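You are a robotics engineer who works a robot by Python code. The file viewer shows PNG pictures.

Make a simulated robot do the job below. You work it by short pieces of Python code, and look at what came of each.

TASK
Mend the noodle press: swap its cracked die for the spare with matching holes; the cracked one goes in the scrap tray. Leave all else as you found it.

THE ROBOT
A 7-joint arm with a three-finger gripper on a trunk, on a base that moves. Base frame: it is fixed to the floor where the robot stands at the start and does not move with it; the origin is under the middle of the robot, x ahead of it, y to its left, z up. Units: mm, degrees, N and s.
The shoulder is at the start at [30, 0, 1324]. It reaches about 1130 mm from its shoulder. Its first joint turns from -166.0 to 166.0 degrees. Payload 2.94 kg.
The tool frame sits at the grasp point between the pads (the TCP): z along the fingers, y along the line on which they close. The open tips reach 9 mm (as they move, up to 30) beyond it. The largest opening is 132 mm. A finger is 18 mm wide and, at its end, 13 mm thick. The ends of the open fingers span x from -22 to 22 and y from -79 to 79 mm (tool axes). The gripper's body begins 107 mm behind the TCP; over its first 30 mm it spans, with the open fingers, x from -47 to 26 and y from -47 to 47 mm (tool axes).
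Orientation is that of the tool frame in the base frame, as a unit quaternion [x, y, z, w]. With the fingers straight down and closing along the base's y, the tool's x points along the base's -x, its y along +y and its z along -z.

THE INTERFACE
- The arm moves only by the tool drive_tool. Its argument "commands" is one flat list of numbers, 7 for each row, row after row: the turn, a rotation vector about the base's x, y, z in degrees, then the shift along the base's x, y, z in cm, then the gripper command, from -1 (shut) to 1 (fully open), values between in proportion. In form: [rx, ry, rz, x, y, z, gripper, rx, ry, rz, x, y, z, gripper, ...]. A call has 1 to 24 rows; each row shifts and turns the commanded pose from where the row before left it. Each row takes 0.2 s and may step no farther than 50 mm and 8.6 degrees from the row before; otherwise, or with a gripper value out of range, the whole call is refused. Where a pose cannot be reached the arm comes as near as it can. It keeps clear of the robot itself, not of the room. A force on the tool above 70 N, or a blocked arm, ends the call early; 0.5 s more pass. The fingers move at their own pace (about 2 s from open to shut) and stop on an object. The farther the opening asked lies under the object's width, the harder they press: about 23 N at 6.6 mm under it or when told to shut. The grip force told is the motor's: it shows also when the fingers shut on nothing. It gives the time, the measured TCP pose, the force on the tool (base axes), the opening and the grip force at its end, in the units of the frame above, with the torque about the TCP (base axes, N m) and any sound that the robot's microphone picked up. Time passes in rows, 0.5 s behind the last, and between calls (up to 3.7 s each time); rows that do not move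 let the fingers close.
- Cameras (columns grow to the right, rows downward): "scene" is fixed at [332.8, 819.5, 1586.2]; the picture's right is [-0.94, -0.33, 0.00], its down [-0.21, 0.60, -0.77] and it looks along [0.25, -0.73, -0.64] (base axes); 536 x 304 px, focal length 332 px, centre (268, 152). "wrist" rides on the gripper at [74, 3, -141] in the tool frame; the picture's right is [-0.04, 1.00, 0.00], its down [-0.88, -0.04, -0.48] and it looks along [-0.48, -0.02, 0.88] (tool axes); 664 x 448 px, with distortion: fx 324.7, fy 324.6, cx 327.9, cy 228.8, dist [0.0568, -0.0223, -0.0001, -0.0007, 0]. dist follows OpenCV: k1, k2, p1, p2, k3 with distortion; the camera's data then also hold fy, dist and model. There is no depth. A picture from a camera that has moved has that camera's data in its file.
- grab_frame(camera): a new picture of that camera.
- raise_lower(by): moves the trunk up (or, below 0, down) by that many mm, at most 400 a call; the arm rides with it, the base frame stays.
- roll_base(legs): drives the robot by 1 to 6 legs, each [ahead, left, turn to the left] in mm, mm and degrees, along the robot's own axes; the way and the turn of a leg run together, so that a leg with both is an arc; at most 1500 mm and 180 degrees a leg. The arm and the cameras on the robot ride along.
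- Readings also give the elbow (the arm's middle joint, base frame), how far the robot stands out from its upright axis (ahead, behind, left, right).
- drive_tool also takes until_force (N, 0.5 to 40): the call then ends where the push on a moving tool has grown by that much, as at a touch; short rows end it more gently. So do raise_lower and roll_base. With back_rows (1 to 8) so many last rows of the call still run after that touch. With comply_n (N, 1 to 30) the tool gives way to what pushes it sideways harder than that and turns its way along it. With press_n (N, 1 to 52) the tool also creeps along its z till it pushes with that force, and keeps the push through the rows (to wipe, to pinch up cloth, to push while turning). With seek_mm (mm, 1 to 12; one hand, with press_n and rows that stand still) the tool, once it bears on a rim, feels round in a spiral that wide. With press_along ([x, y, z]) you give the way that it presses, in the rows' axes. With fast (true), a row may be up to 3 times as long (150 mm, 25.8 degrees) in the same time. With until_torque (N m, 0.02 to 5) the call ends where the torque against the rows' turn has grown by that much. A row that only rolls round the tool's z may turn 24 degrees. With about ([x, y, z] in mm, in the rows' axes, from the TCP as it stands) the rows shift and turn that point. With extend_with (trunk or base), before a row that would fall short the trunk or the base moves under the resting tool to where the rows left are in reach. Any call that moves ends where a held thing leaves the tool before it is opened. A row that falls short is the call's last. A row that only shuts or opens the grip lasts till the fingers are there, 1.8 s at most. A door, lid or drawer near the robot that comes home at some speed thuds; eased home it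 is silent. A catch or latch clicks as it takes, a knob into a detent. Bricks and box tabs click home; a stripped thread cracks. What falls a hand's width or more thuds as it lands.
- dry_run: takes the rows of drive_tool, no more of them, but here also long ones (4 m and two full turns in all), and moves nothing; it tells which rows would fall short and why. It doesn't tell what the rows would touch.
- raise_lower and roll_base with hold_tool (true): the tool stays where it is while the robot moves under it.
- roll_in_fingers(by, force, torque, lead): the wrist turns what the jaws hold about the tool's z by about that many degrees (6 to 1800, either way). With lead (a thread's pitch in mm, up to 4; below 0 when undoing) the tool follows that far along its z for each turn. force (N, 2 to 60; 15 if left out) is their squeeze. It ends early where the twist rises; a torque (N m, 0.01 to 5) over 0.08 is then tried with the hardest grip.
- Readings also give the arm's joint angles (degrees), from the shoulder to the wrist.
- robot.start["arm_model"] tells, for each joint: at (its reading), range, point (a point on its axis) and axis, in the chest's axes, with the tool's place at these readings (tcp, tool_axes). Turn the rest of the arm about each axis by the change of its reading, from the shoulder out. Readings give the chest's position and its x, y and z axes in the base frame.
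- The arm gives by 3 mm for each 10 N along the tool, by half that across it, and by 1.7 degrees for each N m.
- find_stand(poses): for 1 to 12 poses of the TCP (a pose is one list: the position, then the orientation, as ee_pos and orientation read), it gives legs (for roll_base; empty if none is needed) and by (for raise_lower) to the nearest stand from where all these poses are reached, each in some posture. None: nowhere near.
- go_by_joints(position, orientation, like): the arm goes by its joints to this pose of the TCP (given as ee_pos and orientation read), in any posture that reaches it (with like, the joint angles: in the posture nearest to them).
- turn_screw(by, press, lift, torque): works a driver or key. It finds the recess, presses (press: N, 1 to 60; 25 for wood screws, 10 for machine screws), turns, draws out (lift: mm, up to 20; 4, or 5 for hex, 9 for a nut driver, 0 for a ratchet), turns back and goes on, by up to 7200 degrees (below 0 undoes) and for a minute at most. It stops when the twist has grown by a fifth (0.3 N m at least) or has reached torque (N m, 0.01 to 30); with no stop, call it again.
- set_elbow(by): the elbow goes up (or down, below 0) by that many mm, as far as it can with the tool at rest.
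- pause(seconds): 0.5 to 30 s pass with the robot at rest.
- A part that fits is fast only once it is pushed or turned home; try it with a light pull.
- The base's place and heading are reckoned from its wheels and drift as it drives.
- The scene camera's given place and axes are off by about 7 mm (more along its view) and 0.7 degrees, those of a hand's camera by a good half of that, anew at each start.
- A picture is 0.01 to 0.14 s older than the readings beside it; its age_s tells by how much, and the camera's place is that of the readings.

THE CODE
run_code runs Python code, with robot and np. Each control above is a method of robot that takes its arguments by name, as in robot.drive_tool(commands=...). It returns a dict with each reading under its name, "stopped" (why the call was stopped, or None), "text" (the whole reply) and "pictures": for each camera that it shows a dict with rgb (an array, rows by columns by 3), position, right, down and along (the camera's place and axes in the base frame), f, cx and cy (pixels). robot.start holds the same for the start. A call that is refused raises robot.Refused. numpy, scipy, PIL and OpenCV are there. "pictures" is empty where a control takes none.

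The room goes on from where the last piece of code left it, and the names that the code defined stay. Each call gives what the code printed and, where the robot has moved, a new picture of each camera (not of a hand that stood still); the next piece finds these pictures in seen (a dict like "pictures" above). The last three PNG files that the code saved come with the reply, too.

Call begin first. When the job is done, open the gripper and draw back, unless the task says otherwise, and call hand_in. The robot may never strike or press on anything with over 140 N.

Request:
begin()

```text
The code runs in /workdir/runs/start0.
clock: 0.0
ee_pos: [77.5, -507.0, 1115.0]
orientation: [-0.001, 1.0, 0.0, -0.001]
contact_force: [-0.1, 0.1, 0.1]
ft_torque: [0.0, -0.01, 0.02]
opening: 131.9
grasp_force: 0.1
joint angles: [84.8, 12.0, 27.8, 102.7, 0.0, 37.4, -84.7]
elbow: [48.9, -218.0, 1689.5]
trunk travel left (down, up): [-387.0, 153.0]
robot x, y, heading: [4.0, 0.4, 0.2]
stands out: [270.0, 270.0, 270.0, 596.0]
chest position: [0.9, -4.3, 1322.9]
chest axes: [[1.0, 0.0, -0.0009], [0.0, 1.0, 0.0029], [0.0009, -0.0029, 1.0]]
at 0 s; pictures: scene, wrist
```

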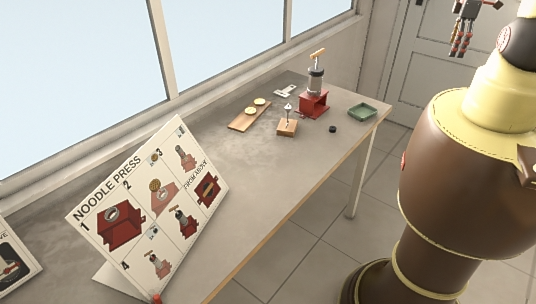

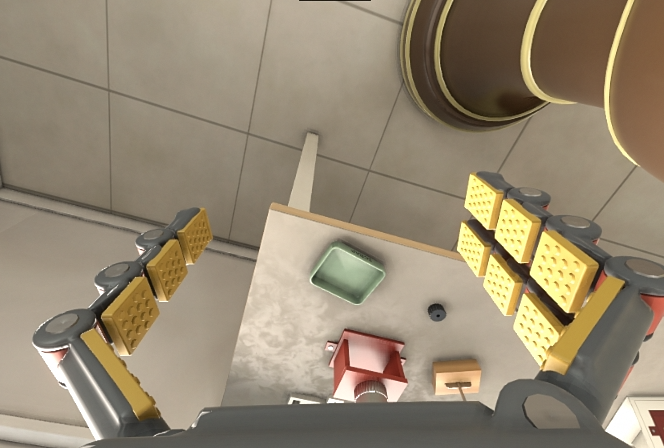

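```python
import numpy as np, cv2
from PIL import Image
s=robot.start
print(s.keys())
for k,v in s.items():
    if k not in('pictures',): print(k, v)
for c,p in s['pictures'].items():
    print(c,{k:v for k,v in p.items() if k!='rgb'})
im=Image.fromarray(s['pictures']['scene']['rgb'])
im.resize((1608,912),Image.LANCZOS).save('a.png')
im.crop((60,100,240,304)).resize((1080,1224),Image.LANCZOS).save('b.png')
im.crop((220,35,400,150)).resize((1440,920),Image.LANCZOS).save('c.png')
```

```text
dict_keys(['stopped', 'text', 'clock', 'ee_pos', 'orientation', 'contact_force', 'ft_torque', 'opening', 'grasp_force', 'joint angles', 'elbow', 'trunk travel left (down, up)', 'robot x, y, heading', 'stands out', 'chest position', 'chest axes', 'pictures', 'arm_model'])
stopped None
text clock: 0.0
ee_pos: [77.5, -507.0, 1115.0]
orientation: [-0.001, 1.0, 0.0, -0.001]
contact_force: [-0.1, 0.1, 0.1]
ft_torque: [0.0, -0.01, 0.02]
opening: 131.9
grasp_force: 0.1
joint angles: [84.8, 12.0, 27.8, 102.7, 0.0, 37.4, -84.7]
elbow: [48.9, -218.0, 1689.5]
trunk travel left (down, up): [-387.0, 153.0]
robot x, y, heading: [4.0, 0.4, 0.2]
stands out: [270.0, 270.0, 270.0, 596.0]
chest position: [0.9, -4.3, 1322.9]
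chest axes: [[1.0, 0.0, -0.0009], [0.0, 1.0, 0.0029], [0.0009, -0.0029, 1.0]]
clock 0.0
ee_pos [77.5, -507.0, 1115.0]
orientation [-0.001, 1.0, 0.0, -0.001]
contact_force [-0.1, 0.1, 0.1]
ft_torque [0.0, -0.01, 0.02]
opening 131.9
grasp_force 0.1
joint angles [84.8, 12.0, 27.8, 102.7, 0.0, 37.4, -84.7]
elbow [48.9, -218.0, 1689.5]
trunk travel left (down, up) [-387.0, 153.0]
robot x, y, heading [4.0, 0.4, 0.2]
stands out [270.0, 270.0, 270.0, 596.0]
chest position [0.9, -4.3, 1322.9]
chest axes [[1.0, 0.0, -0.0009], [0.0, 1.0, 0.0029], [0.0009, -0.0029, 1.0]]
arm_model {'at': [84.75, 11.99, 27.77, 102.69, -0.03, 37.44, -84.73], 'range': [[-164.0, 164.0], [-84.0, 118.0], [-26.0, 95.0], [2.0, 147.0], [-164.0, 164.0], [-115.0, 115.0], [-172.0, 172.0]], 'point': [[29.0, 3.3, -176.9], [28.8, 3.8, 1.1], [32.9, -41.8, 219.9], [48.8, -215.6, 365.8], [59.2, -328.8, 286.7], [75.1, -499.8, 64.7], [75.1, -500.2, -5.3]], 'axis': [[0.0009, -0.0029, -1.0], [0.9958, 0.0915, 0.0006], [0.9958, 0.0915, 0.0006], [0.9958, 0.0915, 0.0006], [0.0565, -0.6092, -0.791], [0.9958, 0.0918, 0.0003], [0.0008, -0.0049, -1.0]], 'slides': [False, False, False, False, False, False, False], 'tcp': [75.3, -501.1, -203.3], 'tool_axes': [[-1.0, 0.0001, -0.0008], [0.0001, 1.0, -0.0049], [0.0008, -0.0049, -1.0]]}
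scene {'position': array([ 332.8,  819.5, 1586.2]), 'right': array([-0.9438, -0.3305,  0.    ]), 'down': array([-0.2112,  0.6033, -0.769 ]), 'along': array([ 0.2541, -0.7258, -0.6392]), 'f': 331.8, 'cx': 268.0, 'cy': 152.0, 'age_s': 0.085}
wrist {'position': array([   4. , -502.2, 1256.5]), 'right': array([0.0435, 0.9991, 0.001 ]), 'down': array([ 0.8787, -0.0388,  0.4756]), 'along': array([ 0.4752, -0.0199, -0.8797]), 'f': 324.7, 'cx': 327.9, 'cy': 228.8, 'fy': 324.6, 'dist': array([ 0.0568, -0.0223, -0.0001, -0.0007,  0.    ]), 'model': 'radial', 'age_s': 0.071}
at 0 s; pictures: a.png, b.png, c.png
```

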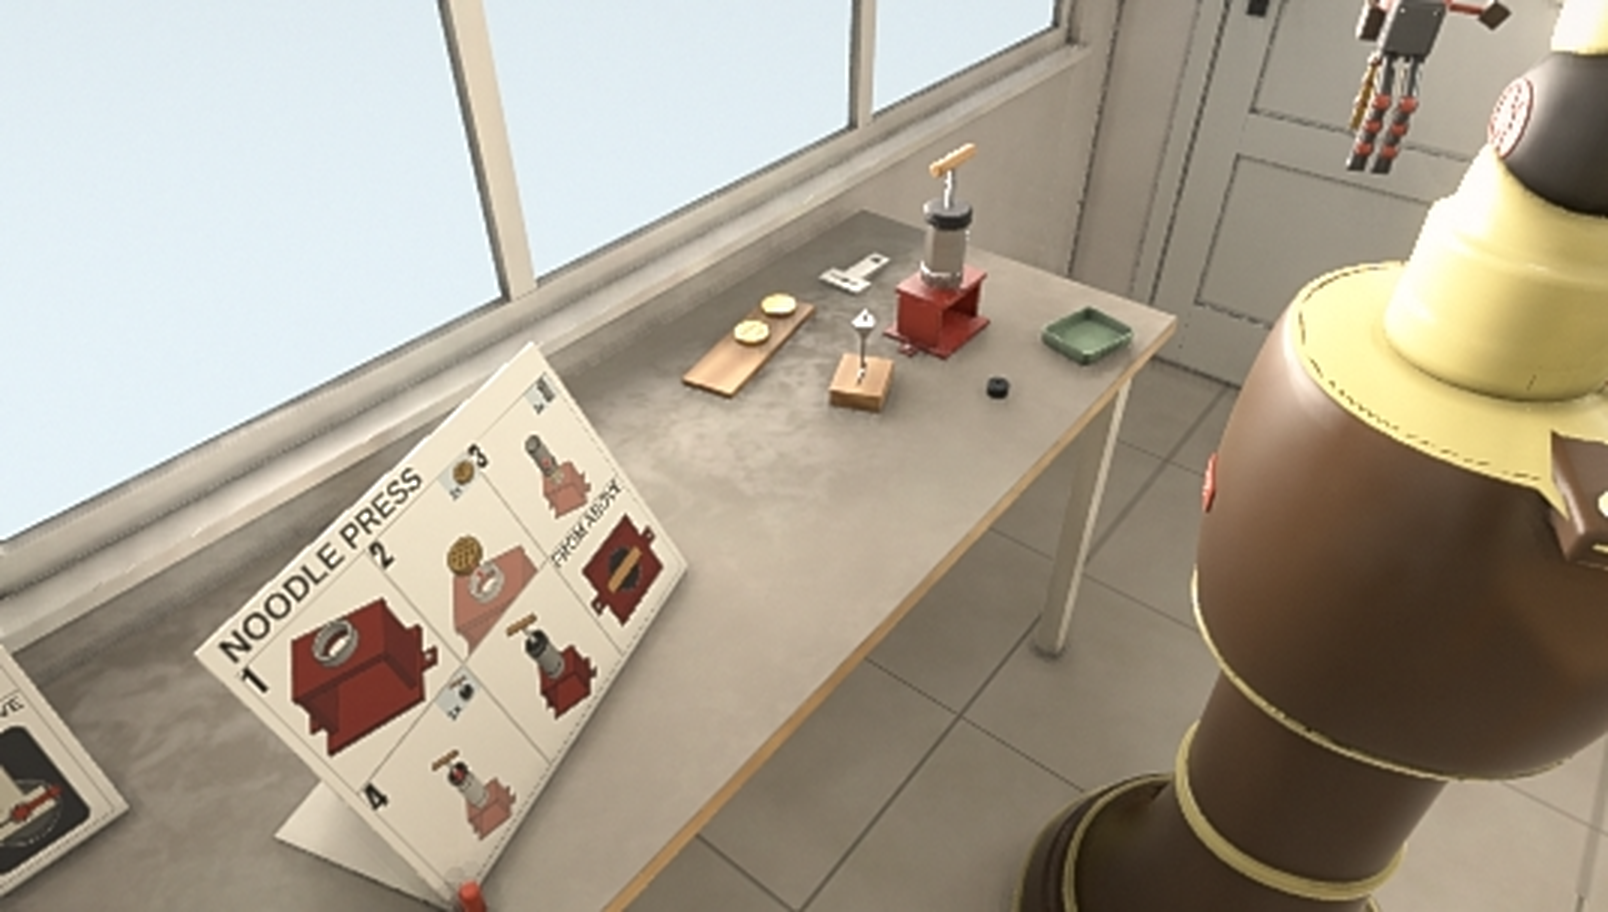

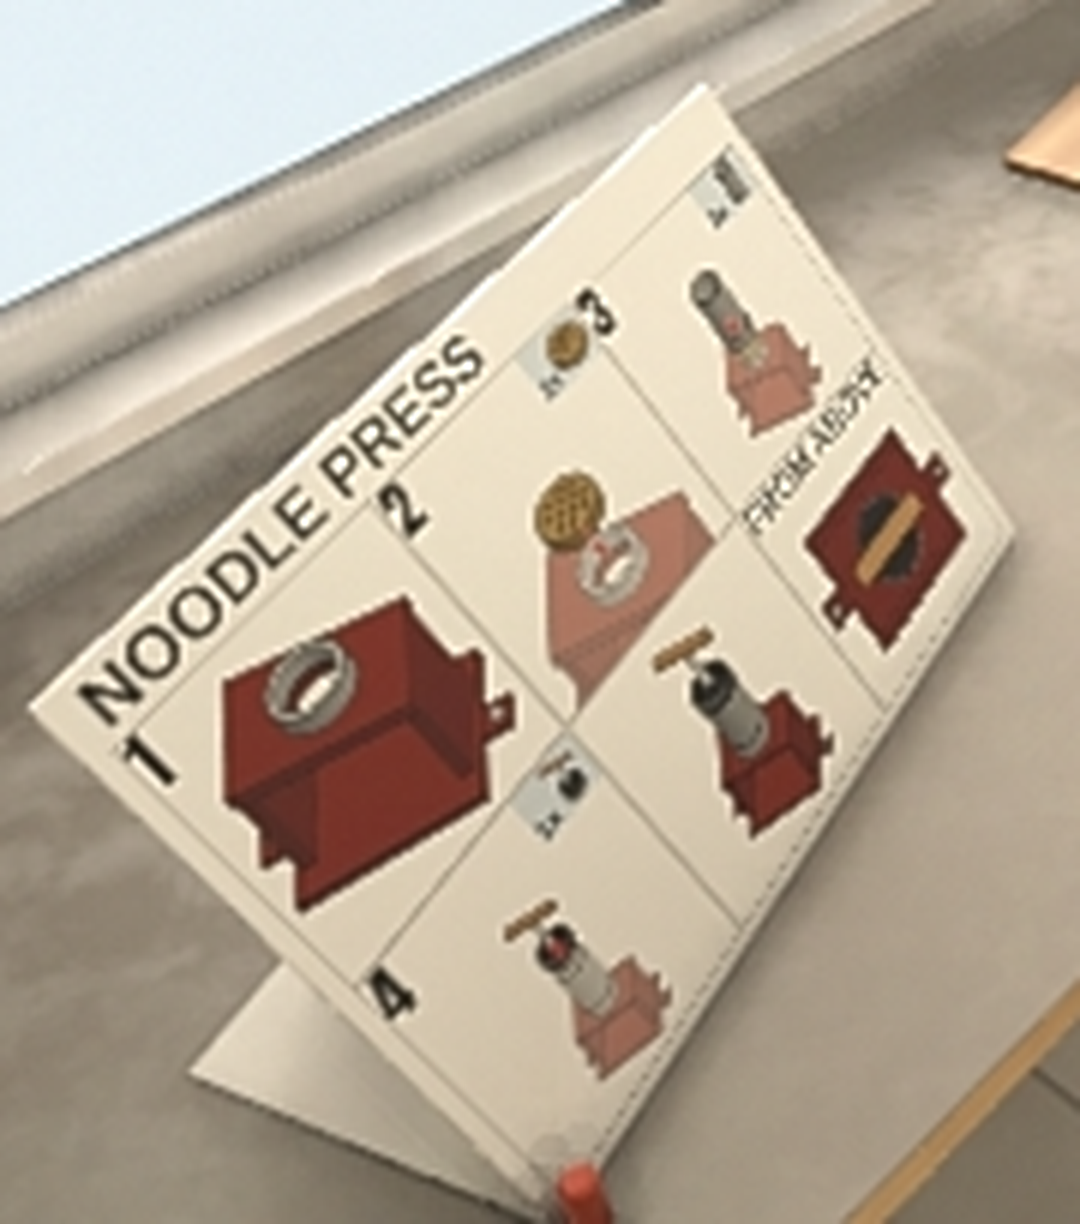

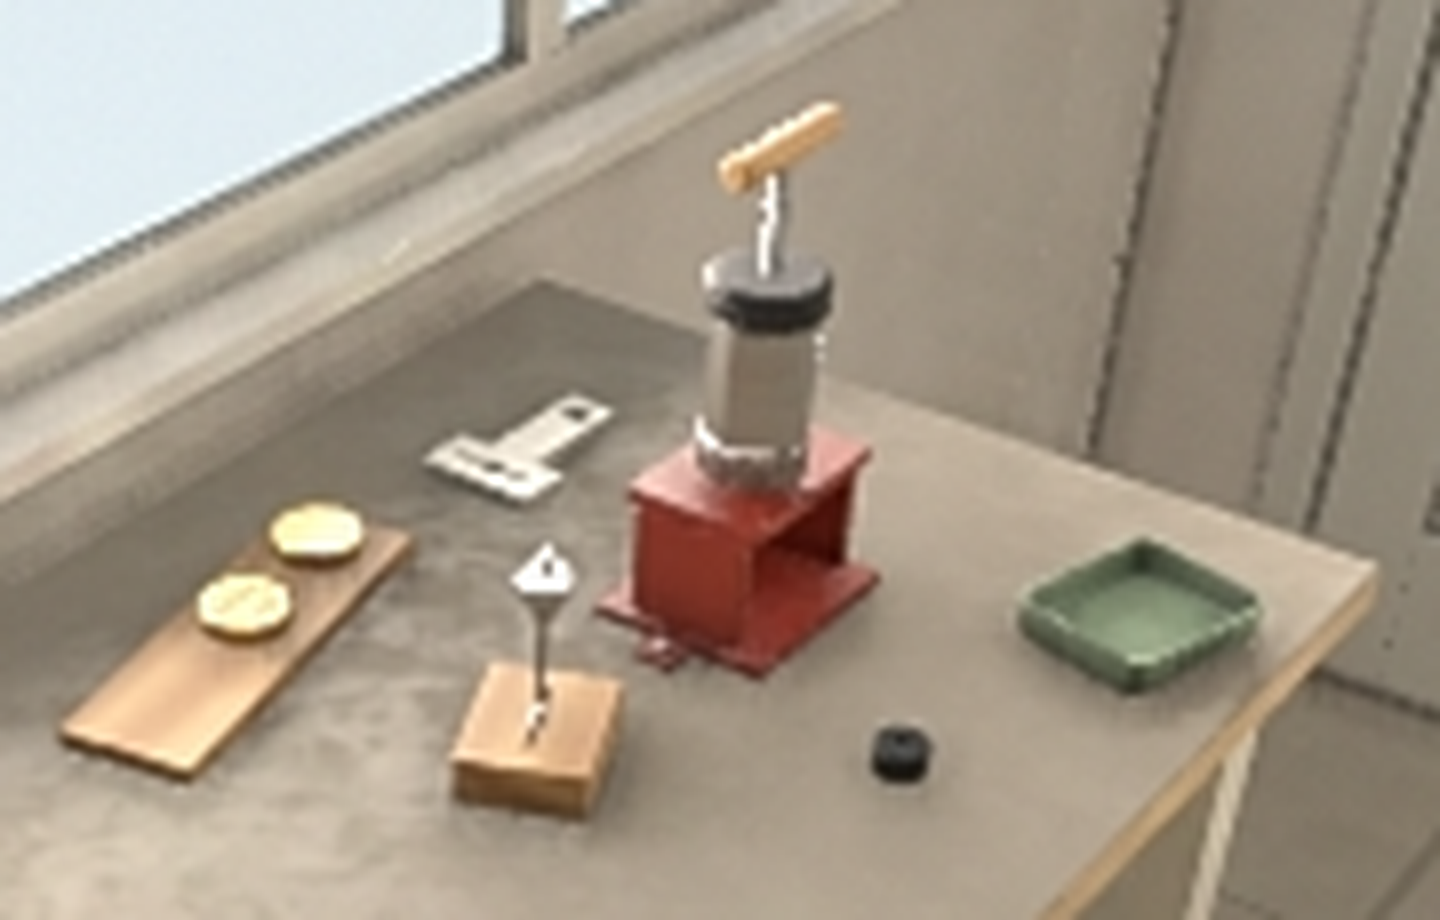

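```python
from scipy.spatial.transform import Rotation as Rot
def ray(p,u,v):
    if 'dist' in p and p['dist'] is not None:
        K=np.array([[p['f'],0,p['cx']],[0,p.get('fy',p['f']),p['cy']],[0,0,1]])
        x,y=cv2.undistortPoints(np.array([[[u,v]]],float),K,np.array(p['dist'],float))[0,0]
    else:
        x=(u-p['cx'])/p['f'];y=(v-p['cy'])/p['f']
    d=np.array(p['along'])+x*np.array(p['right'])+y*np.array(p['down'])
    return np.array(p['position'],float),d/np.linalg.norm(d)
def tri(*obs):
    A=np.zeros((3,3));b=np.zeros(3);R=[]
    for p,u,v in obs:
        o,d=ray(p,u,v);M=np.eye(3)-np.outer(d,d);A+=M;b+=M@o;R.append((o,M))
    X=np.linalg.solve(A,b)
    return X.round(1),[round(float(np.linalg.norm(M@(X-o))),1) for o,M in R]
def onz(p,u,v,z):
    o,d=ray(p,u,v);return (o+d*(z-o[2])/d[2]).round(1)
def proj(p,X):
    X=np.atleast_2d(np.array(X,float))-np.array(p['position'])
    c=np.stack([X@p['right'],X@p['down'],X@p['along']],1)
    K=np.array([[p['f'],0,p['cx']],[0,p.get('fy',p['f']),p['cy']],[0,0,1]])
    dist=np.array(p['dist'],float) if 'dist' in p else np.zeros(5)
    uv,_=cv2.projectPoints(c,np.zeros(3),np.zeros(3),K,dist)
    return uv[:,0]
S0=s['pictures']['scene'];W0=s['pictures']['wrist']
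print('table corner',tri((S0,392,105.5),(W0,272,204)))
print('black',tri((S0,332.5,128),(W0,437,312)))
print('tray',tri((S0,362.5,112),(W0,348,273)))
print('leg',tri((S0,350,218),(W0,312,133)))
im=Image.fromarray(W0['rgb']);im.crop((230,190,530,420)).resize((1500,1150),Image.LANCZOS).save('a.png')
```

```text
table corner (array([ 222.2, -604.3,  772.2]), [6.2, 6.2])
black (array([ 447.5, -315.7,  789. ]), [3.2, 3.2])
tray (array([ 347.8, -481.5,  789. ]), [0.9, 0.9])
leg (array([ 282.4, -576.4,  -26.4]), [7.9, 7.9])
at 0 s; pictures: a.png
```

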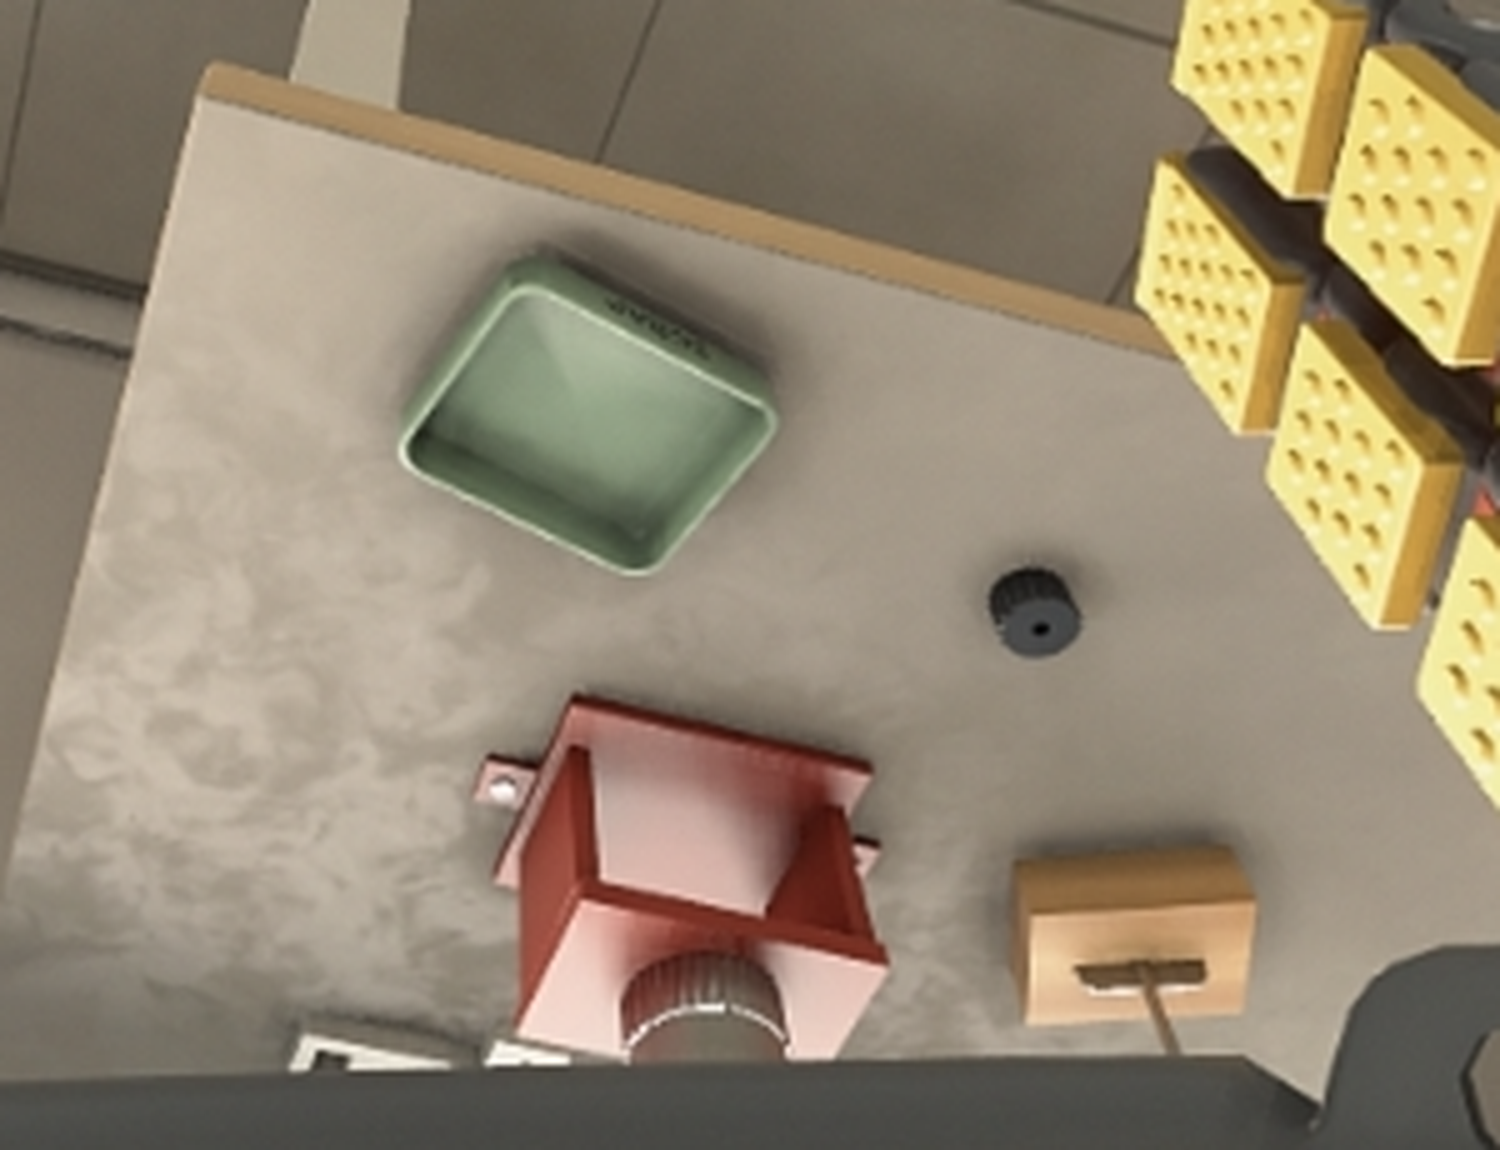

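```python
zt=780
for n,(u,v,z) in dict(pressbase=(314,108,zt),presstop=(314,94,zt+80),die1=(259.5,101.5,zt+20),die2=(250.5,110.5,zt+20),block=(287,128,zt+20),hinge=(285,91,zt),cardBL=(155,302,zt),cardBR=(229,189,zt),corner=(392,105.5,zt),back=(288,70,zt),edge=(203,303,zt),card2=(43,268,zt)).items():
    print(n,onz(S0,u,v,z))
print(tri((S0,315,91),(W0,371,390)))
print(tri((S0,302,117),(W0,404,361)))
print(tri((S0,329.8,107),(W0,345,329.5)))
print(tri((S0,315.5,119),(W0,404,343.5)))
print(tri((S0,329,91.5),(W0,347,366)))
print(tri((S0,314.5,101),(W0,407,381)))
```

```text
pressbase [ 559.8 -458.5  780. ]
presstop [ 563.2 -442.3  860. ]
die1 [ 800.2 -398.8  800. ]
die2 [ 811.  -315.4  800. ]
block [ 622.9 -242.6  800. ]
hinge [ 728.9 -562.9  780. ]
cardBL [725.  541.3 780. ]
cardBR [712.6 130.4 780. ]
corner [ 228.1 -597.2  780. ]
back [ 780.5 -786.6  780. ]
edge [612.3 504.5 780. ]
card2 [1061.1  561.3  780. ]
(array([ 559. , -447.7,  868.1]), [4.3, 4.3])
(array([ 590. , -366.5,  779.7]), [2.8, 2.8])
(array([ 493. , -489.3,  779.6]), [1.3, 1.3])
(array([ 532.4, -370.1,  782.2]), [0.5, 0.5])
(array([ 505.5, -489.8,  855.6]), [2.1, 2.1])
(array([ 545.2, -380.8,  860.2]), [3.1, 3.1])
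at 0 s; pictures: none, as the robot has not moved
```

```python
R0=Rot.from_matrix(np.diag([-1.,1,-1]))
st={'r':s,'g':1.0}
def keep(r):
    st['r']=r;return r
def pose():
    r=st['r'];return np.array(r['ee_pos'],float),Rot.from_quat(r['orientation'])
def ori(yaw=0,pitch=0,roll=0):
    # yaw about z; pitch>0 swings the fingers forward (along the yawed x); roll about tool z
    return Rot.from_euler('z',yaw,degrees=True)*Rot.from_euler('y',-pitch,degrees=True)*R0*Rot.from_euler('z',roll,degrees=True)
def brief(r):
    print({k:r.get(k) for k in('stopped','ee_pos','contact_force','ft_torque','opening','grasp_force','joint angles')}, 'zdir',Rot.from_quat(r['orientation']).apply([0,0,1]).round(3),'ydir',Rot.from_quat(r['orientation']).apply([0,1,0]).round(3))
    for l in r['text'].split('\n'):
        if l.split(':')[0] not in ('clock','ee_pos','orientation','contact_force','ft_torque','opening','grasp_force','joint angles','elbow','trunk travel left (down, up)','robot x, y, heading','stands out','chest position','chest axes'): print('  >',l)
def rows_to(P=None,R=None,g=None,step=40,astep=7):
    p,q=pose()
    P=p if P is None else np.array(P,float);R=q if R is None else R
    g=st['g'] if g is None else g
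    d=P-p;rv=(R*q.inv()).as_rotvec(degrees=True)
    n=int(max(1,np.ceil(np.linalg.norm(d)/step),np.ceil(np.linalg.norm(rv)/astep)))
    return [list(rv/n)+list(d/n/10)+[g] for i in range(n)]
def drive(rows,show=True,**kw):
    for i in range(0,len(rows),24):
        ch=rows[i:i+24]
        r=keep(robot.drive_tool(commands=[float(x) for row in ch for x in row],**kw));st['g']=ch[-1][6]
        if r['stopped']:break
    if show:brief(r)
    return r
def go(P=None,R=None,g=None,step=40,astep=7,show=True,**kw):
    return drive(rows_to(P,R,g,step,astep),show=show,**kw)
def dry(P=None,R=None):
    rows=rows_to(P,R,None,step=60,astep=10)[:24]
    r=robot.dry_run(commands=[float(x) for row in rows for x in row]);print(r['text'])
def camR(pos,target,yaw=None):
    # tool pose which puts the wrist camera at pos, looking at target (camera on the near side)
    d=np.array(target,float)-pos;y=np.degrees(np.arctan2(d[1],d[0])) if yaw is None else yaw
    el=np.degrees(np.arctan2(np.hypot(d[0],d[1]),-d[2]))
    R=ori(y,el-28.5)
    return np.array(pos)-R.apply([74,3,-141]),R
pics={}
def snap(name,cam='wrist'):
    p=robot.grab_frame(camera=cam)['pictures'][cam];pics[name]=p;return p
def crop(p,box=None,k=3,fn='a.png',flip=False):
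    im=Image.fromarray(p['rgb'])
    if box is not None:im=im.crop(box)
    im=im.resize((int(im.width*k),int(im.height*k)),Image.BICUBIC)
    if flip:im=im.rotate(180)
    im.save(fn)
pics['S0']=S0;pics['W0']=W0
dry([380,-385,1150],ori(-19.2))
go([380,-385,1150],ori(-19.2))
p=snap('w1');crop(p,None,2.4,flip=True)
```

```text
every row is in reach
{'stopped': None, 'ee_pos': [380.2, -385.1, 1151.1], 'contact_force': [0.1, -0.5, -0.6], 'ft_torque': [0.01, 0.01, -0.01], 'opening': 131.9, 'grasp_force': 0.0, 'joint angles': [47.9, 10.4, 26.0, 101.1, 0.0, 42.4, -28.5]} zdir [-0.004  0.001 -1.   ] ydir [ 0.333  0.943 -0.001]
  > joints allow a turn about the tool's z of: [200.0, -140.0]
at 2 s; pictures: scene, wrist, a.png
```

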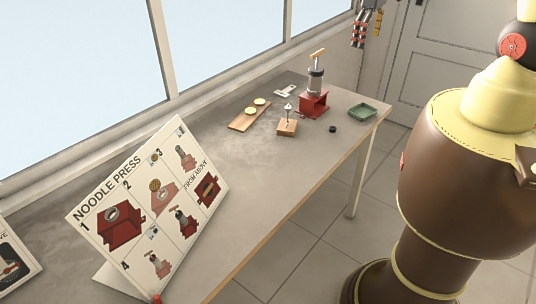

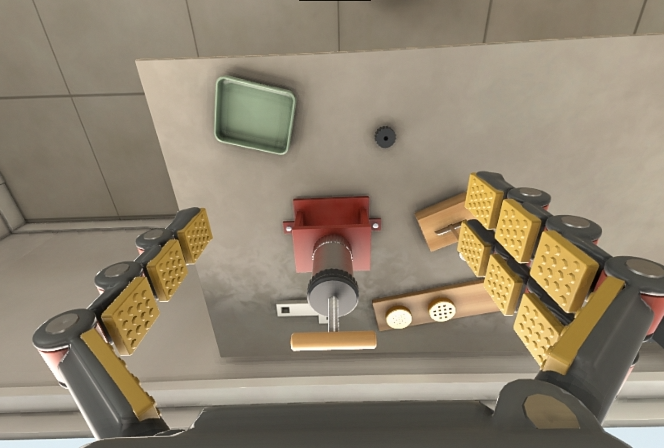

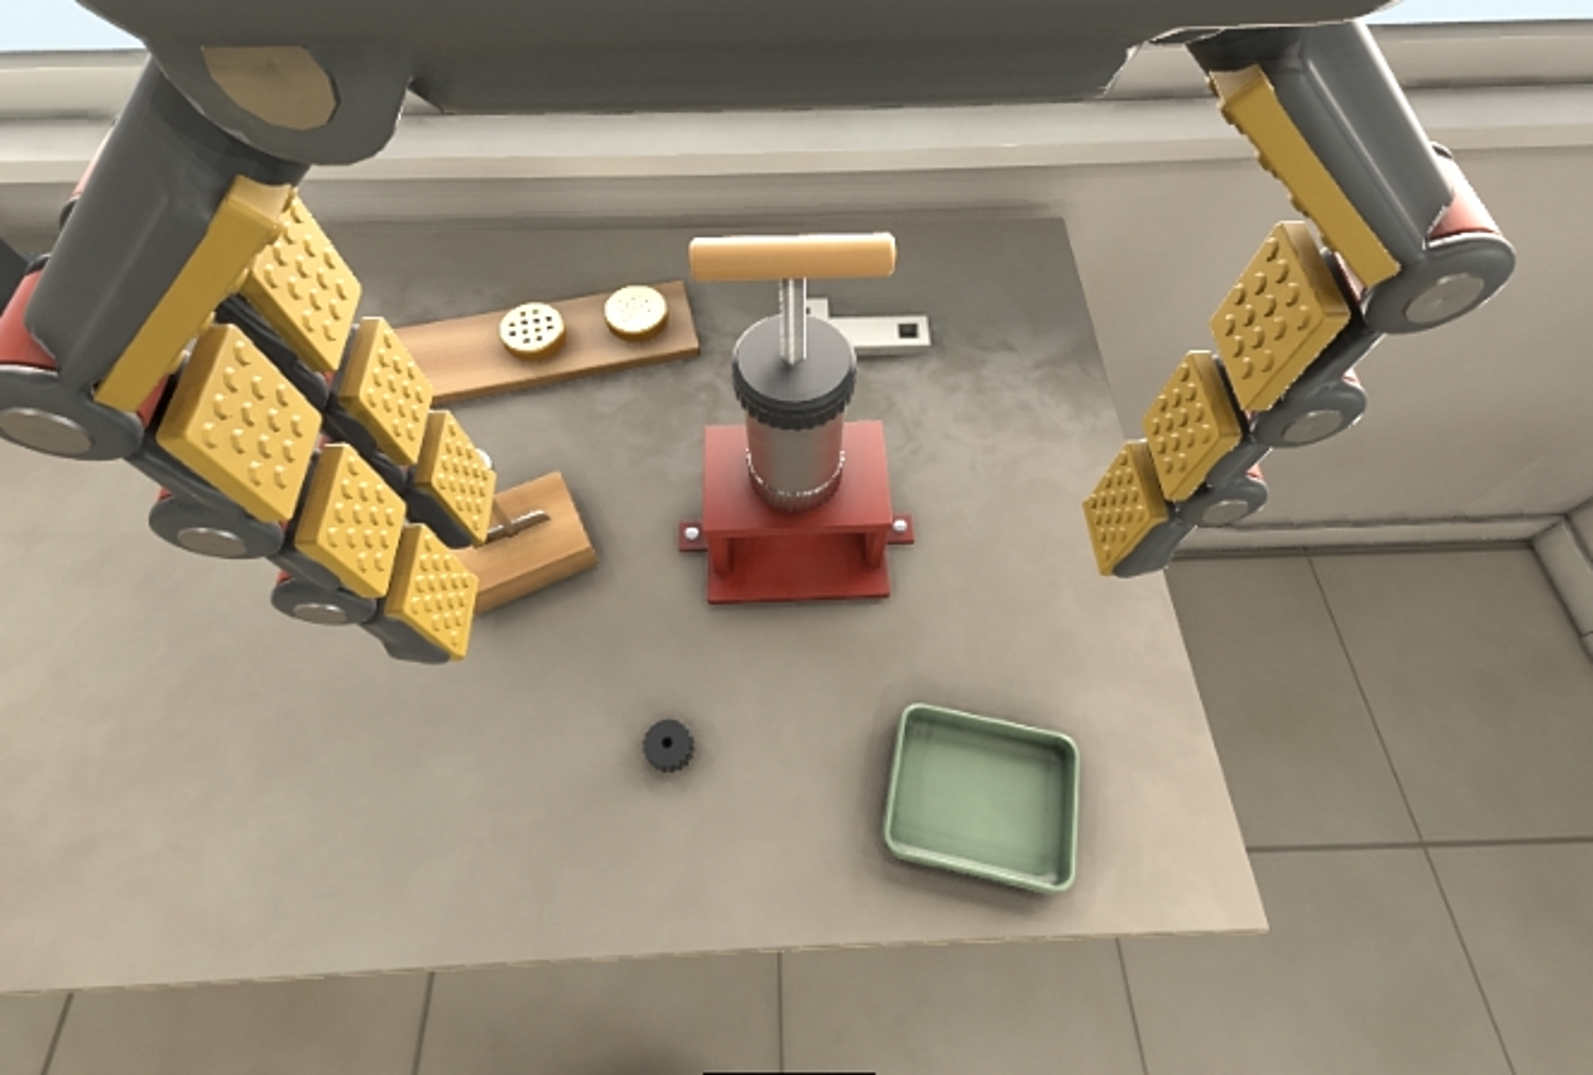

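```python
go([480,-100,1180],ori(0))
P,R=camR(np.array([470,335,1180.]),[790,335,900])
print(P)
dry(P,R)
go(P,R)
p=snap('card');crop(p,None,2.4,flip=True)
```

```text
{'stopped': None, 'ee_pos': [476.5, -100.2, 1179.0], 'contact_force': [-0.7, 0.0, -0.2], 'ft_torque': [-0.02, 0.0, 0.05], 'opening': 131.9, 'grasp_force': 0.1, 'joint angles': [12.8, 0.5, 26.9, 109.9, 0.4, 42.2, -13.1]} zdir [ 0.006  0.002 -1.   ] ydir [-0.     1.     0.002]
  > joints allow a turn about the tool's z of: [180.0, -160.0]
[ 588.3478834   332.         1073.45996764]
every row is in reach
{'stopped': None, 'ee_pos': [589.5, 333.7, 1075.3], 'contact_force': [0.4, -0.2, -0.5], 'ft_torque': [0.04, 0.01, -0.01], 'opening': 131.9, 'grasp_force': 0.1, 'joint angles': [-35.6, 18.8, 36.5, 86.3, -29.6, 24.6, 61.3]} zdir [ 0.344 -0.006 -0.939] ydir [ 0.003  1.    -0.006]
  > joints allow a turn about the tool's z of: [120.0, -240.0]
at 8 s; pictures: scene, wrist, a.png
```

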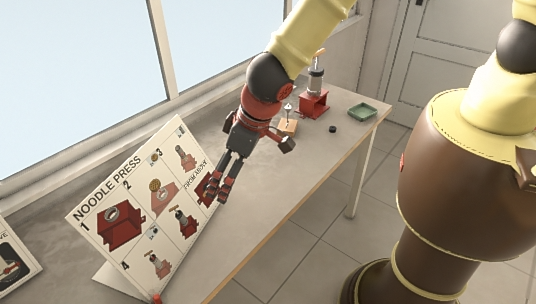

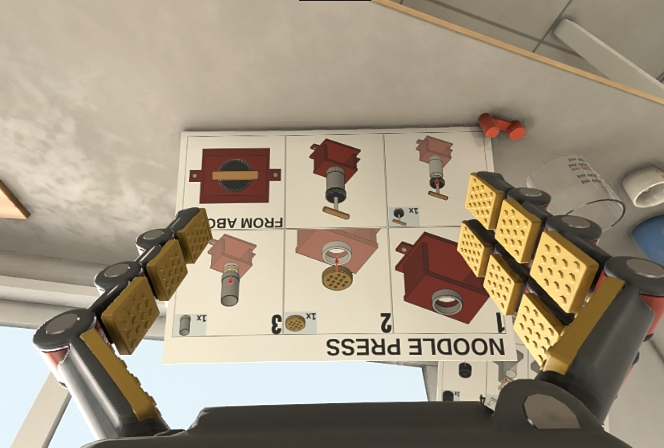

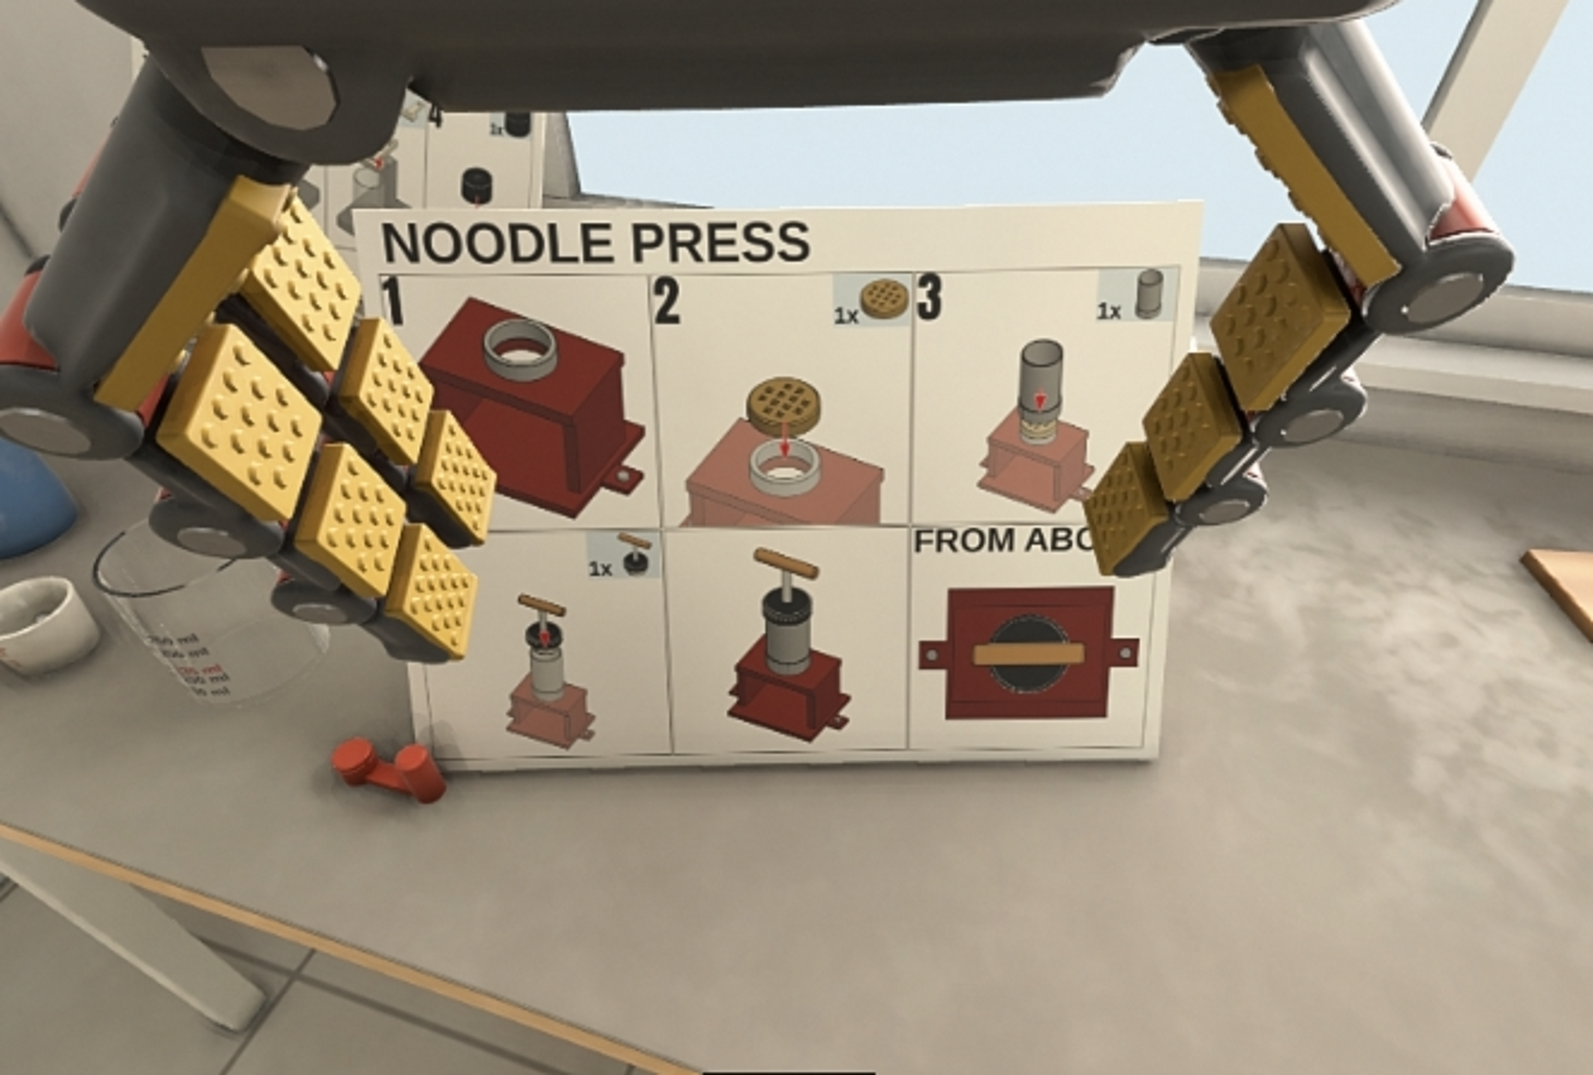

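```python
C=pics['card']
print(tri((S0,65.5,218),(C,516,360.5)),tri((S0,177,114),(C,162.5,364)),tri((S0,229,189),(C,181,131)))
crop(C,(170,130,500,340),5,flip=True)
```

```text
(array([ 872.6,  542.8, 1042.8]), [0.6, 0.6]) (array([ 861.5,  127.8, 1042.3]), [2.0, 2.0]) (array([711.7, 132.1, 782.3]), [0.2, 0.2])
at 8 s; pictures: a.png
```

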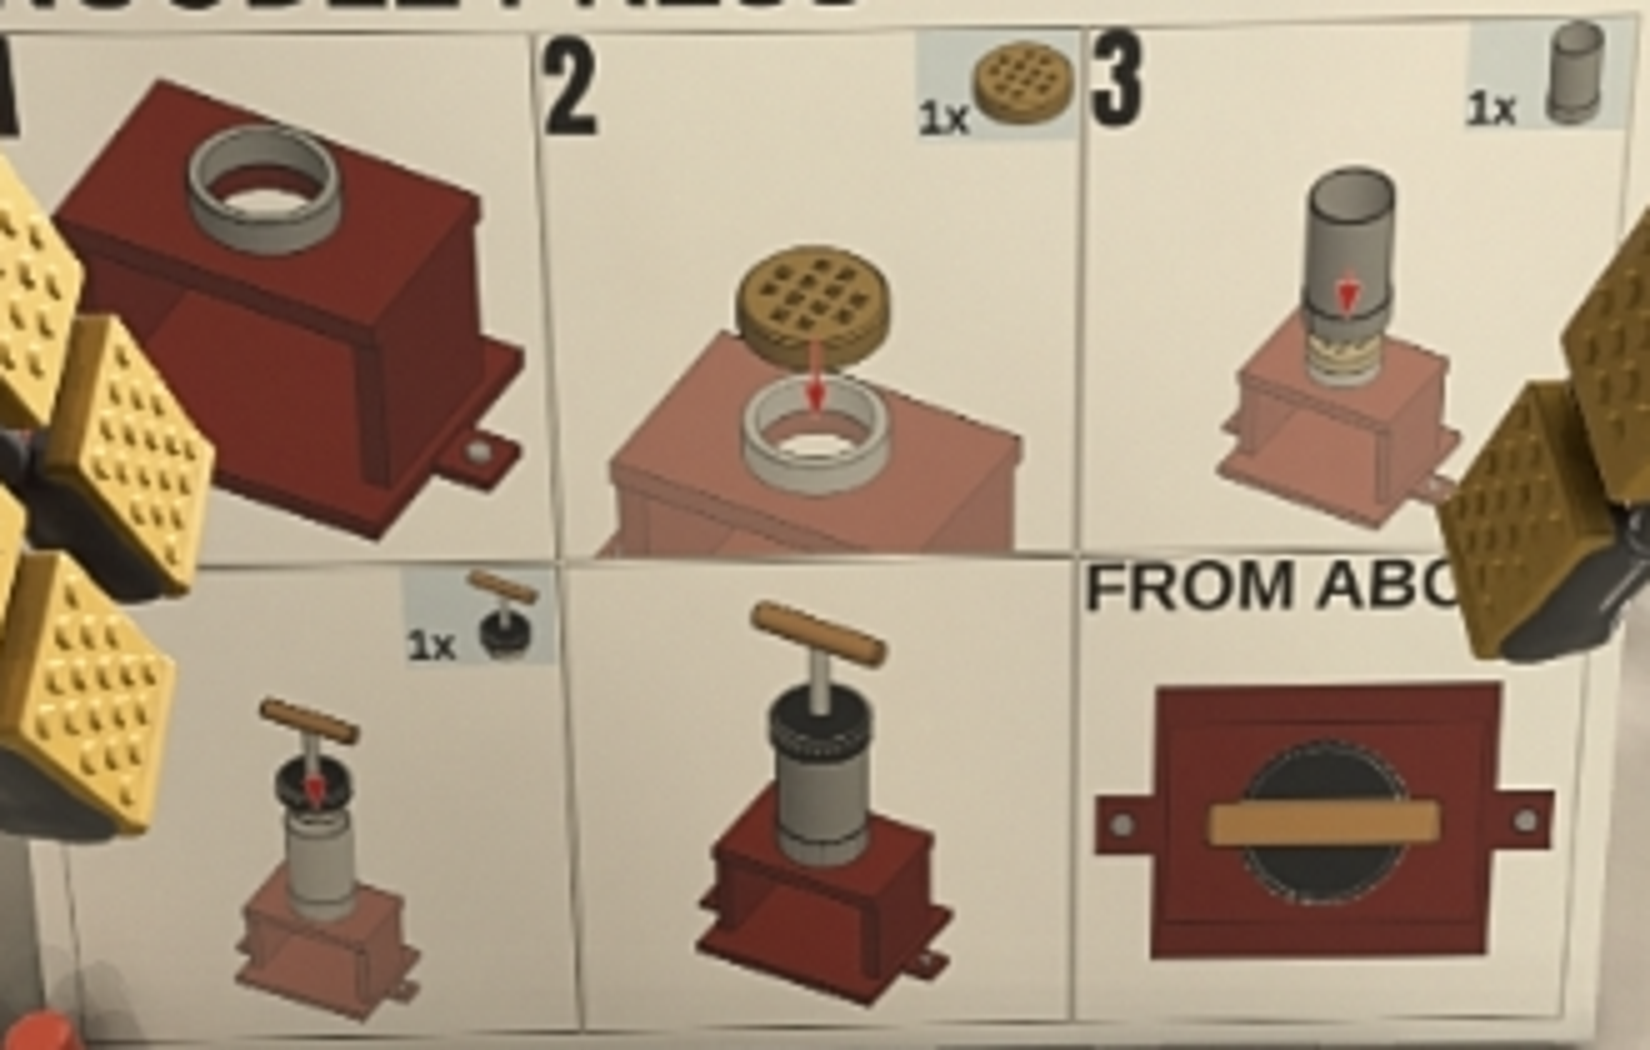

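```python
n=np.array([-0.866,0.025,0.5])
def cardpt(y,z): return np.array([711.7+(z-782.3)*0.577+(y-132)*0.027,y,z])
T=cardpt(275,950)
P,R=camR(T+n*232,T);go(P,R)
p=snap('card2');crop(p,(150,80,500,380),4.5,'a.png',flip=True)
T=cardpt(395,885)
P,R=camR(T+n*232,T);go(P,R)
p=snap('card3');crop(p,(150,50,500,350),4.5,'b.png',flip=True)
```

```text
{'stopped': None, 'ee_pos': [749.0, 272.8, 982.8], 'contact_force': [0.3, 0.6, 0.9], 'ft_torque': [0.0, -0.02, 0.01], 'opening': 131.9, 'grasp_force': 0.0, 'joint angles': [-25.4, 31.9, 47.5, 62.2, -55.4, 16.2, 77.4]} zdir [ 0.52  -0.009 -0.854] ydir [0.02  1.    0.002]
  > joints allow a turn about the tool's z of: [120.0, -270.0]
{'stopped': None, 'ee_pos': [713.8, 395.1, 918.7], 'contact_force': [-0.2, -0.8, -0.4], 'ft_torque': [-0.01, -0.03, 0.0], 'opening': 131.9, 'grasp_force': 0.1, 'joint angles': [-36.3, 42.5, 47.8, 50.7, -57.1, 22.5, 88.7]} zdir [ 0.523 -0.014 -0.852] ydir [0.031 1.    0.002]
  > joints allow a turn about the tool's z of: [110.0, -280.0]
at 12 s; pictures: scene, wrist, a.png, b.png
```

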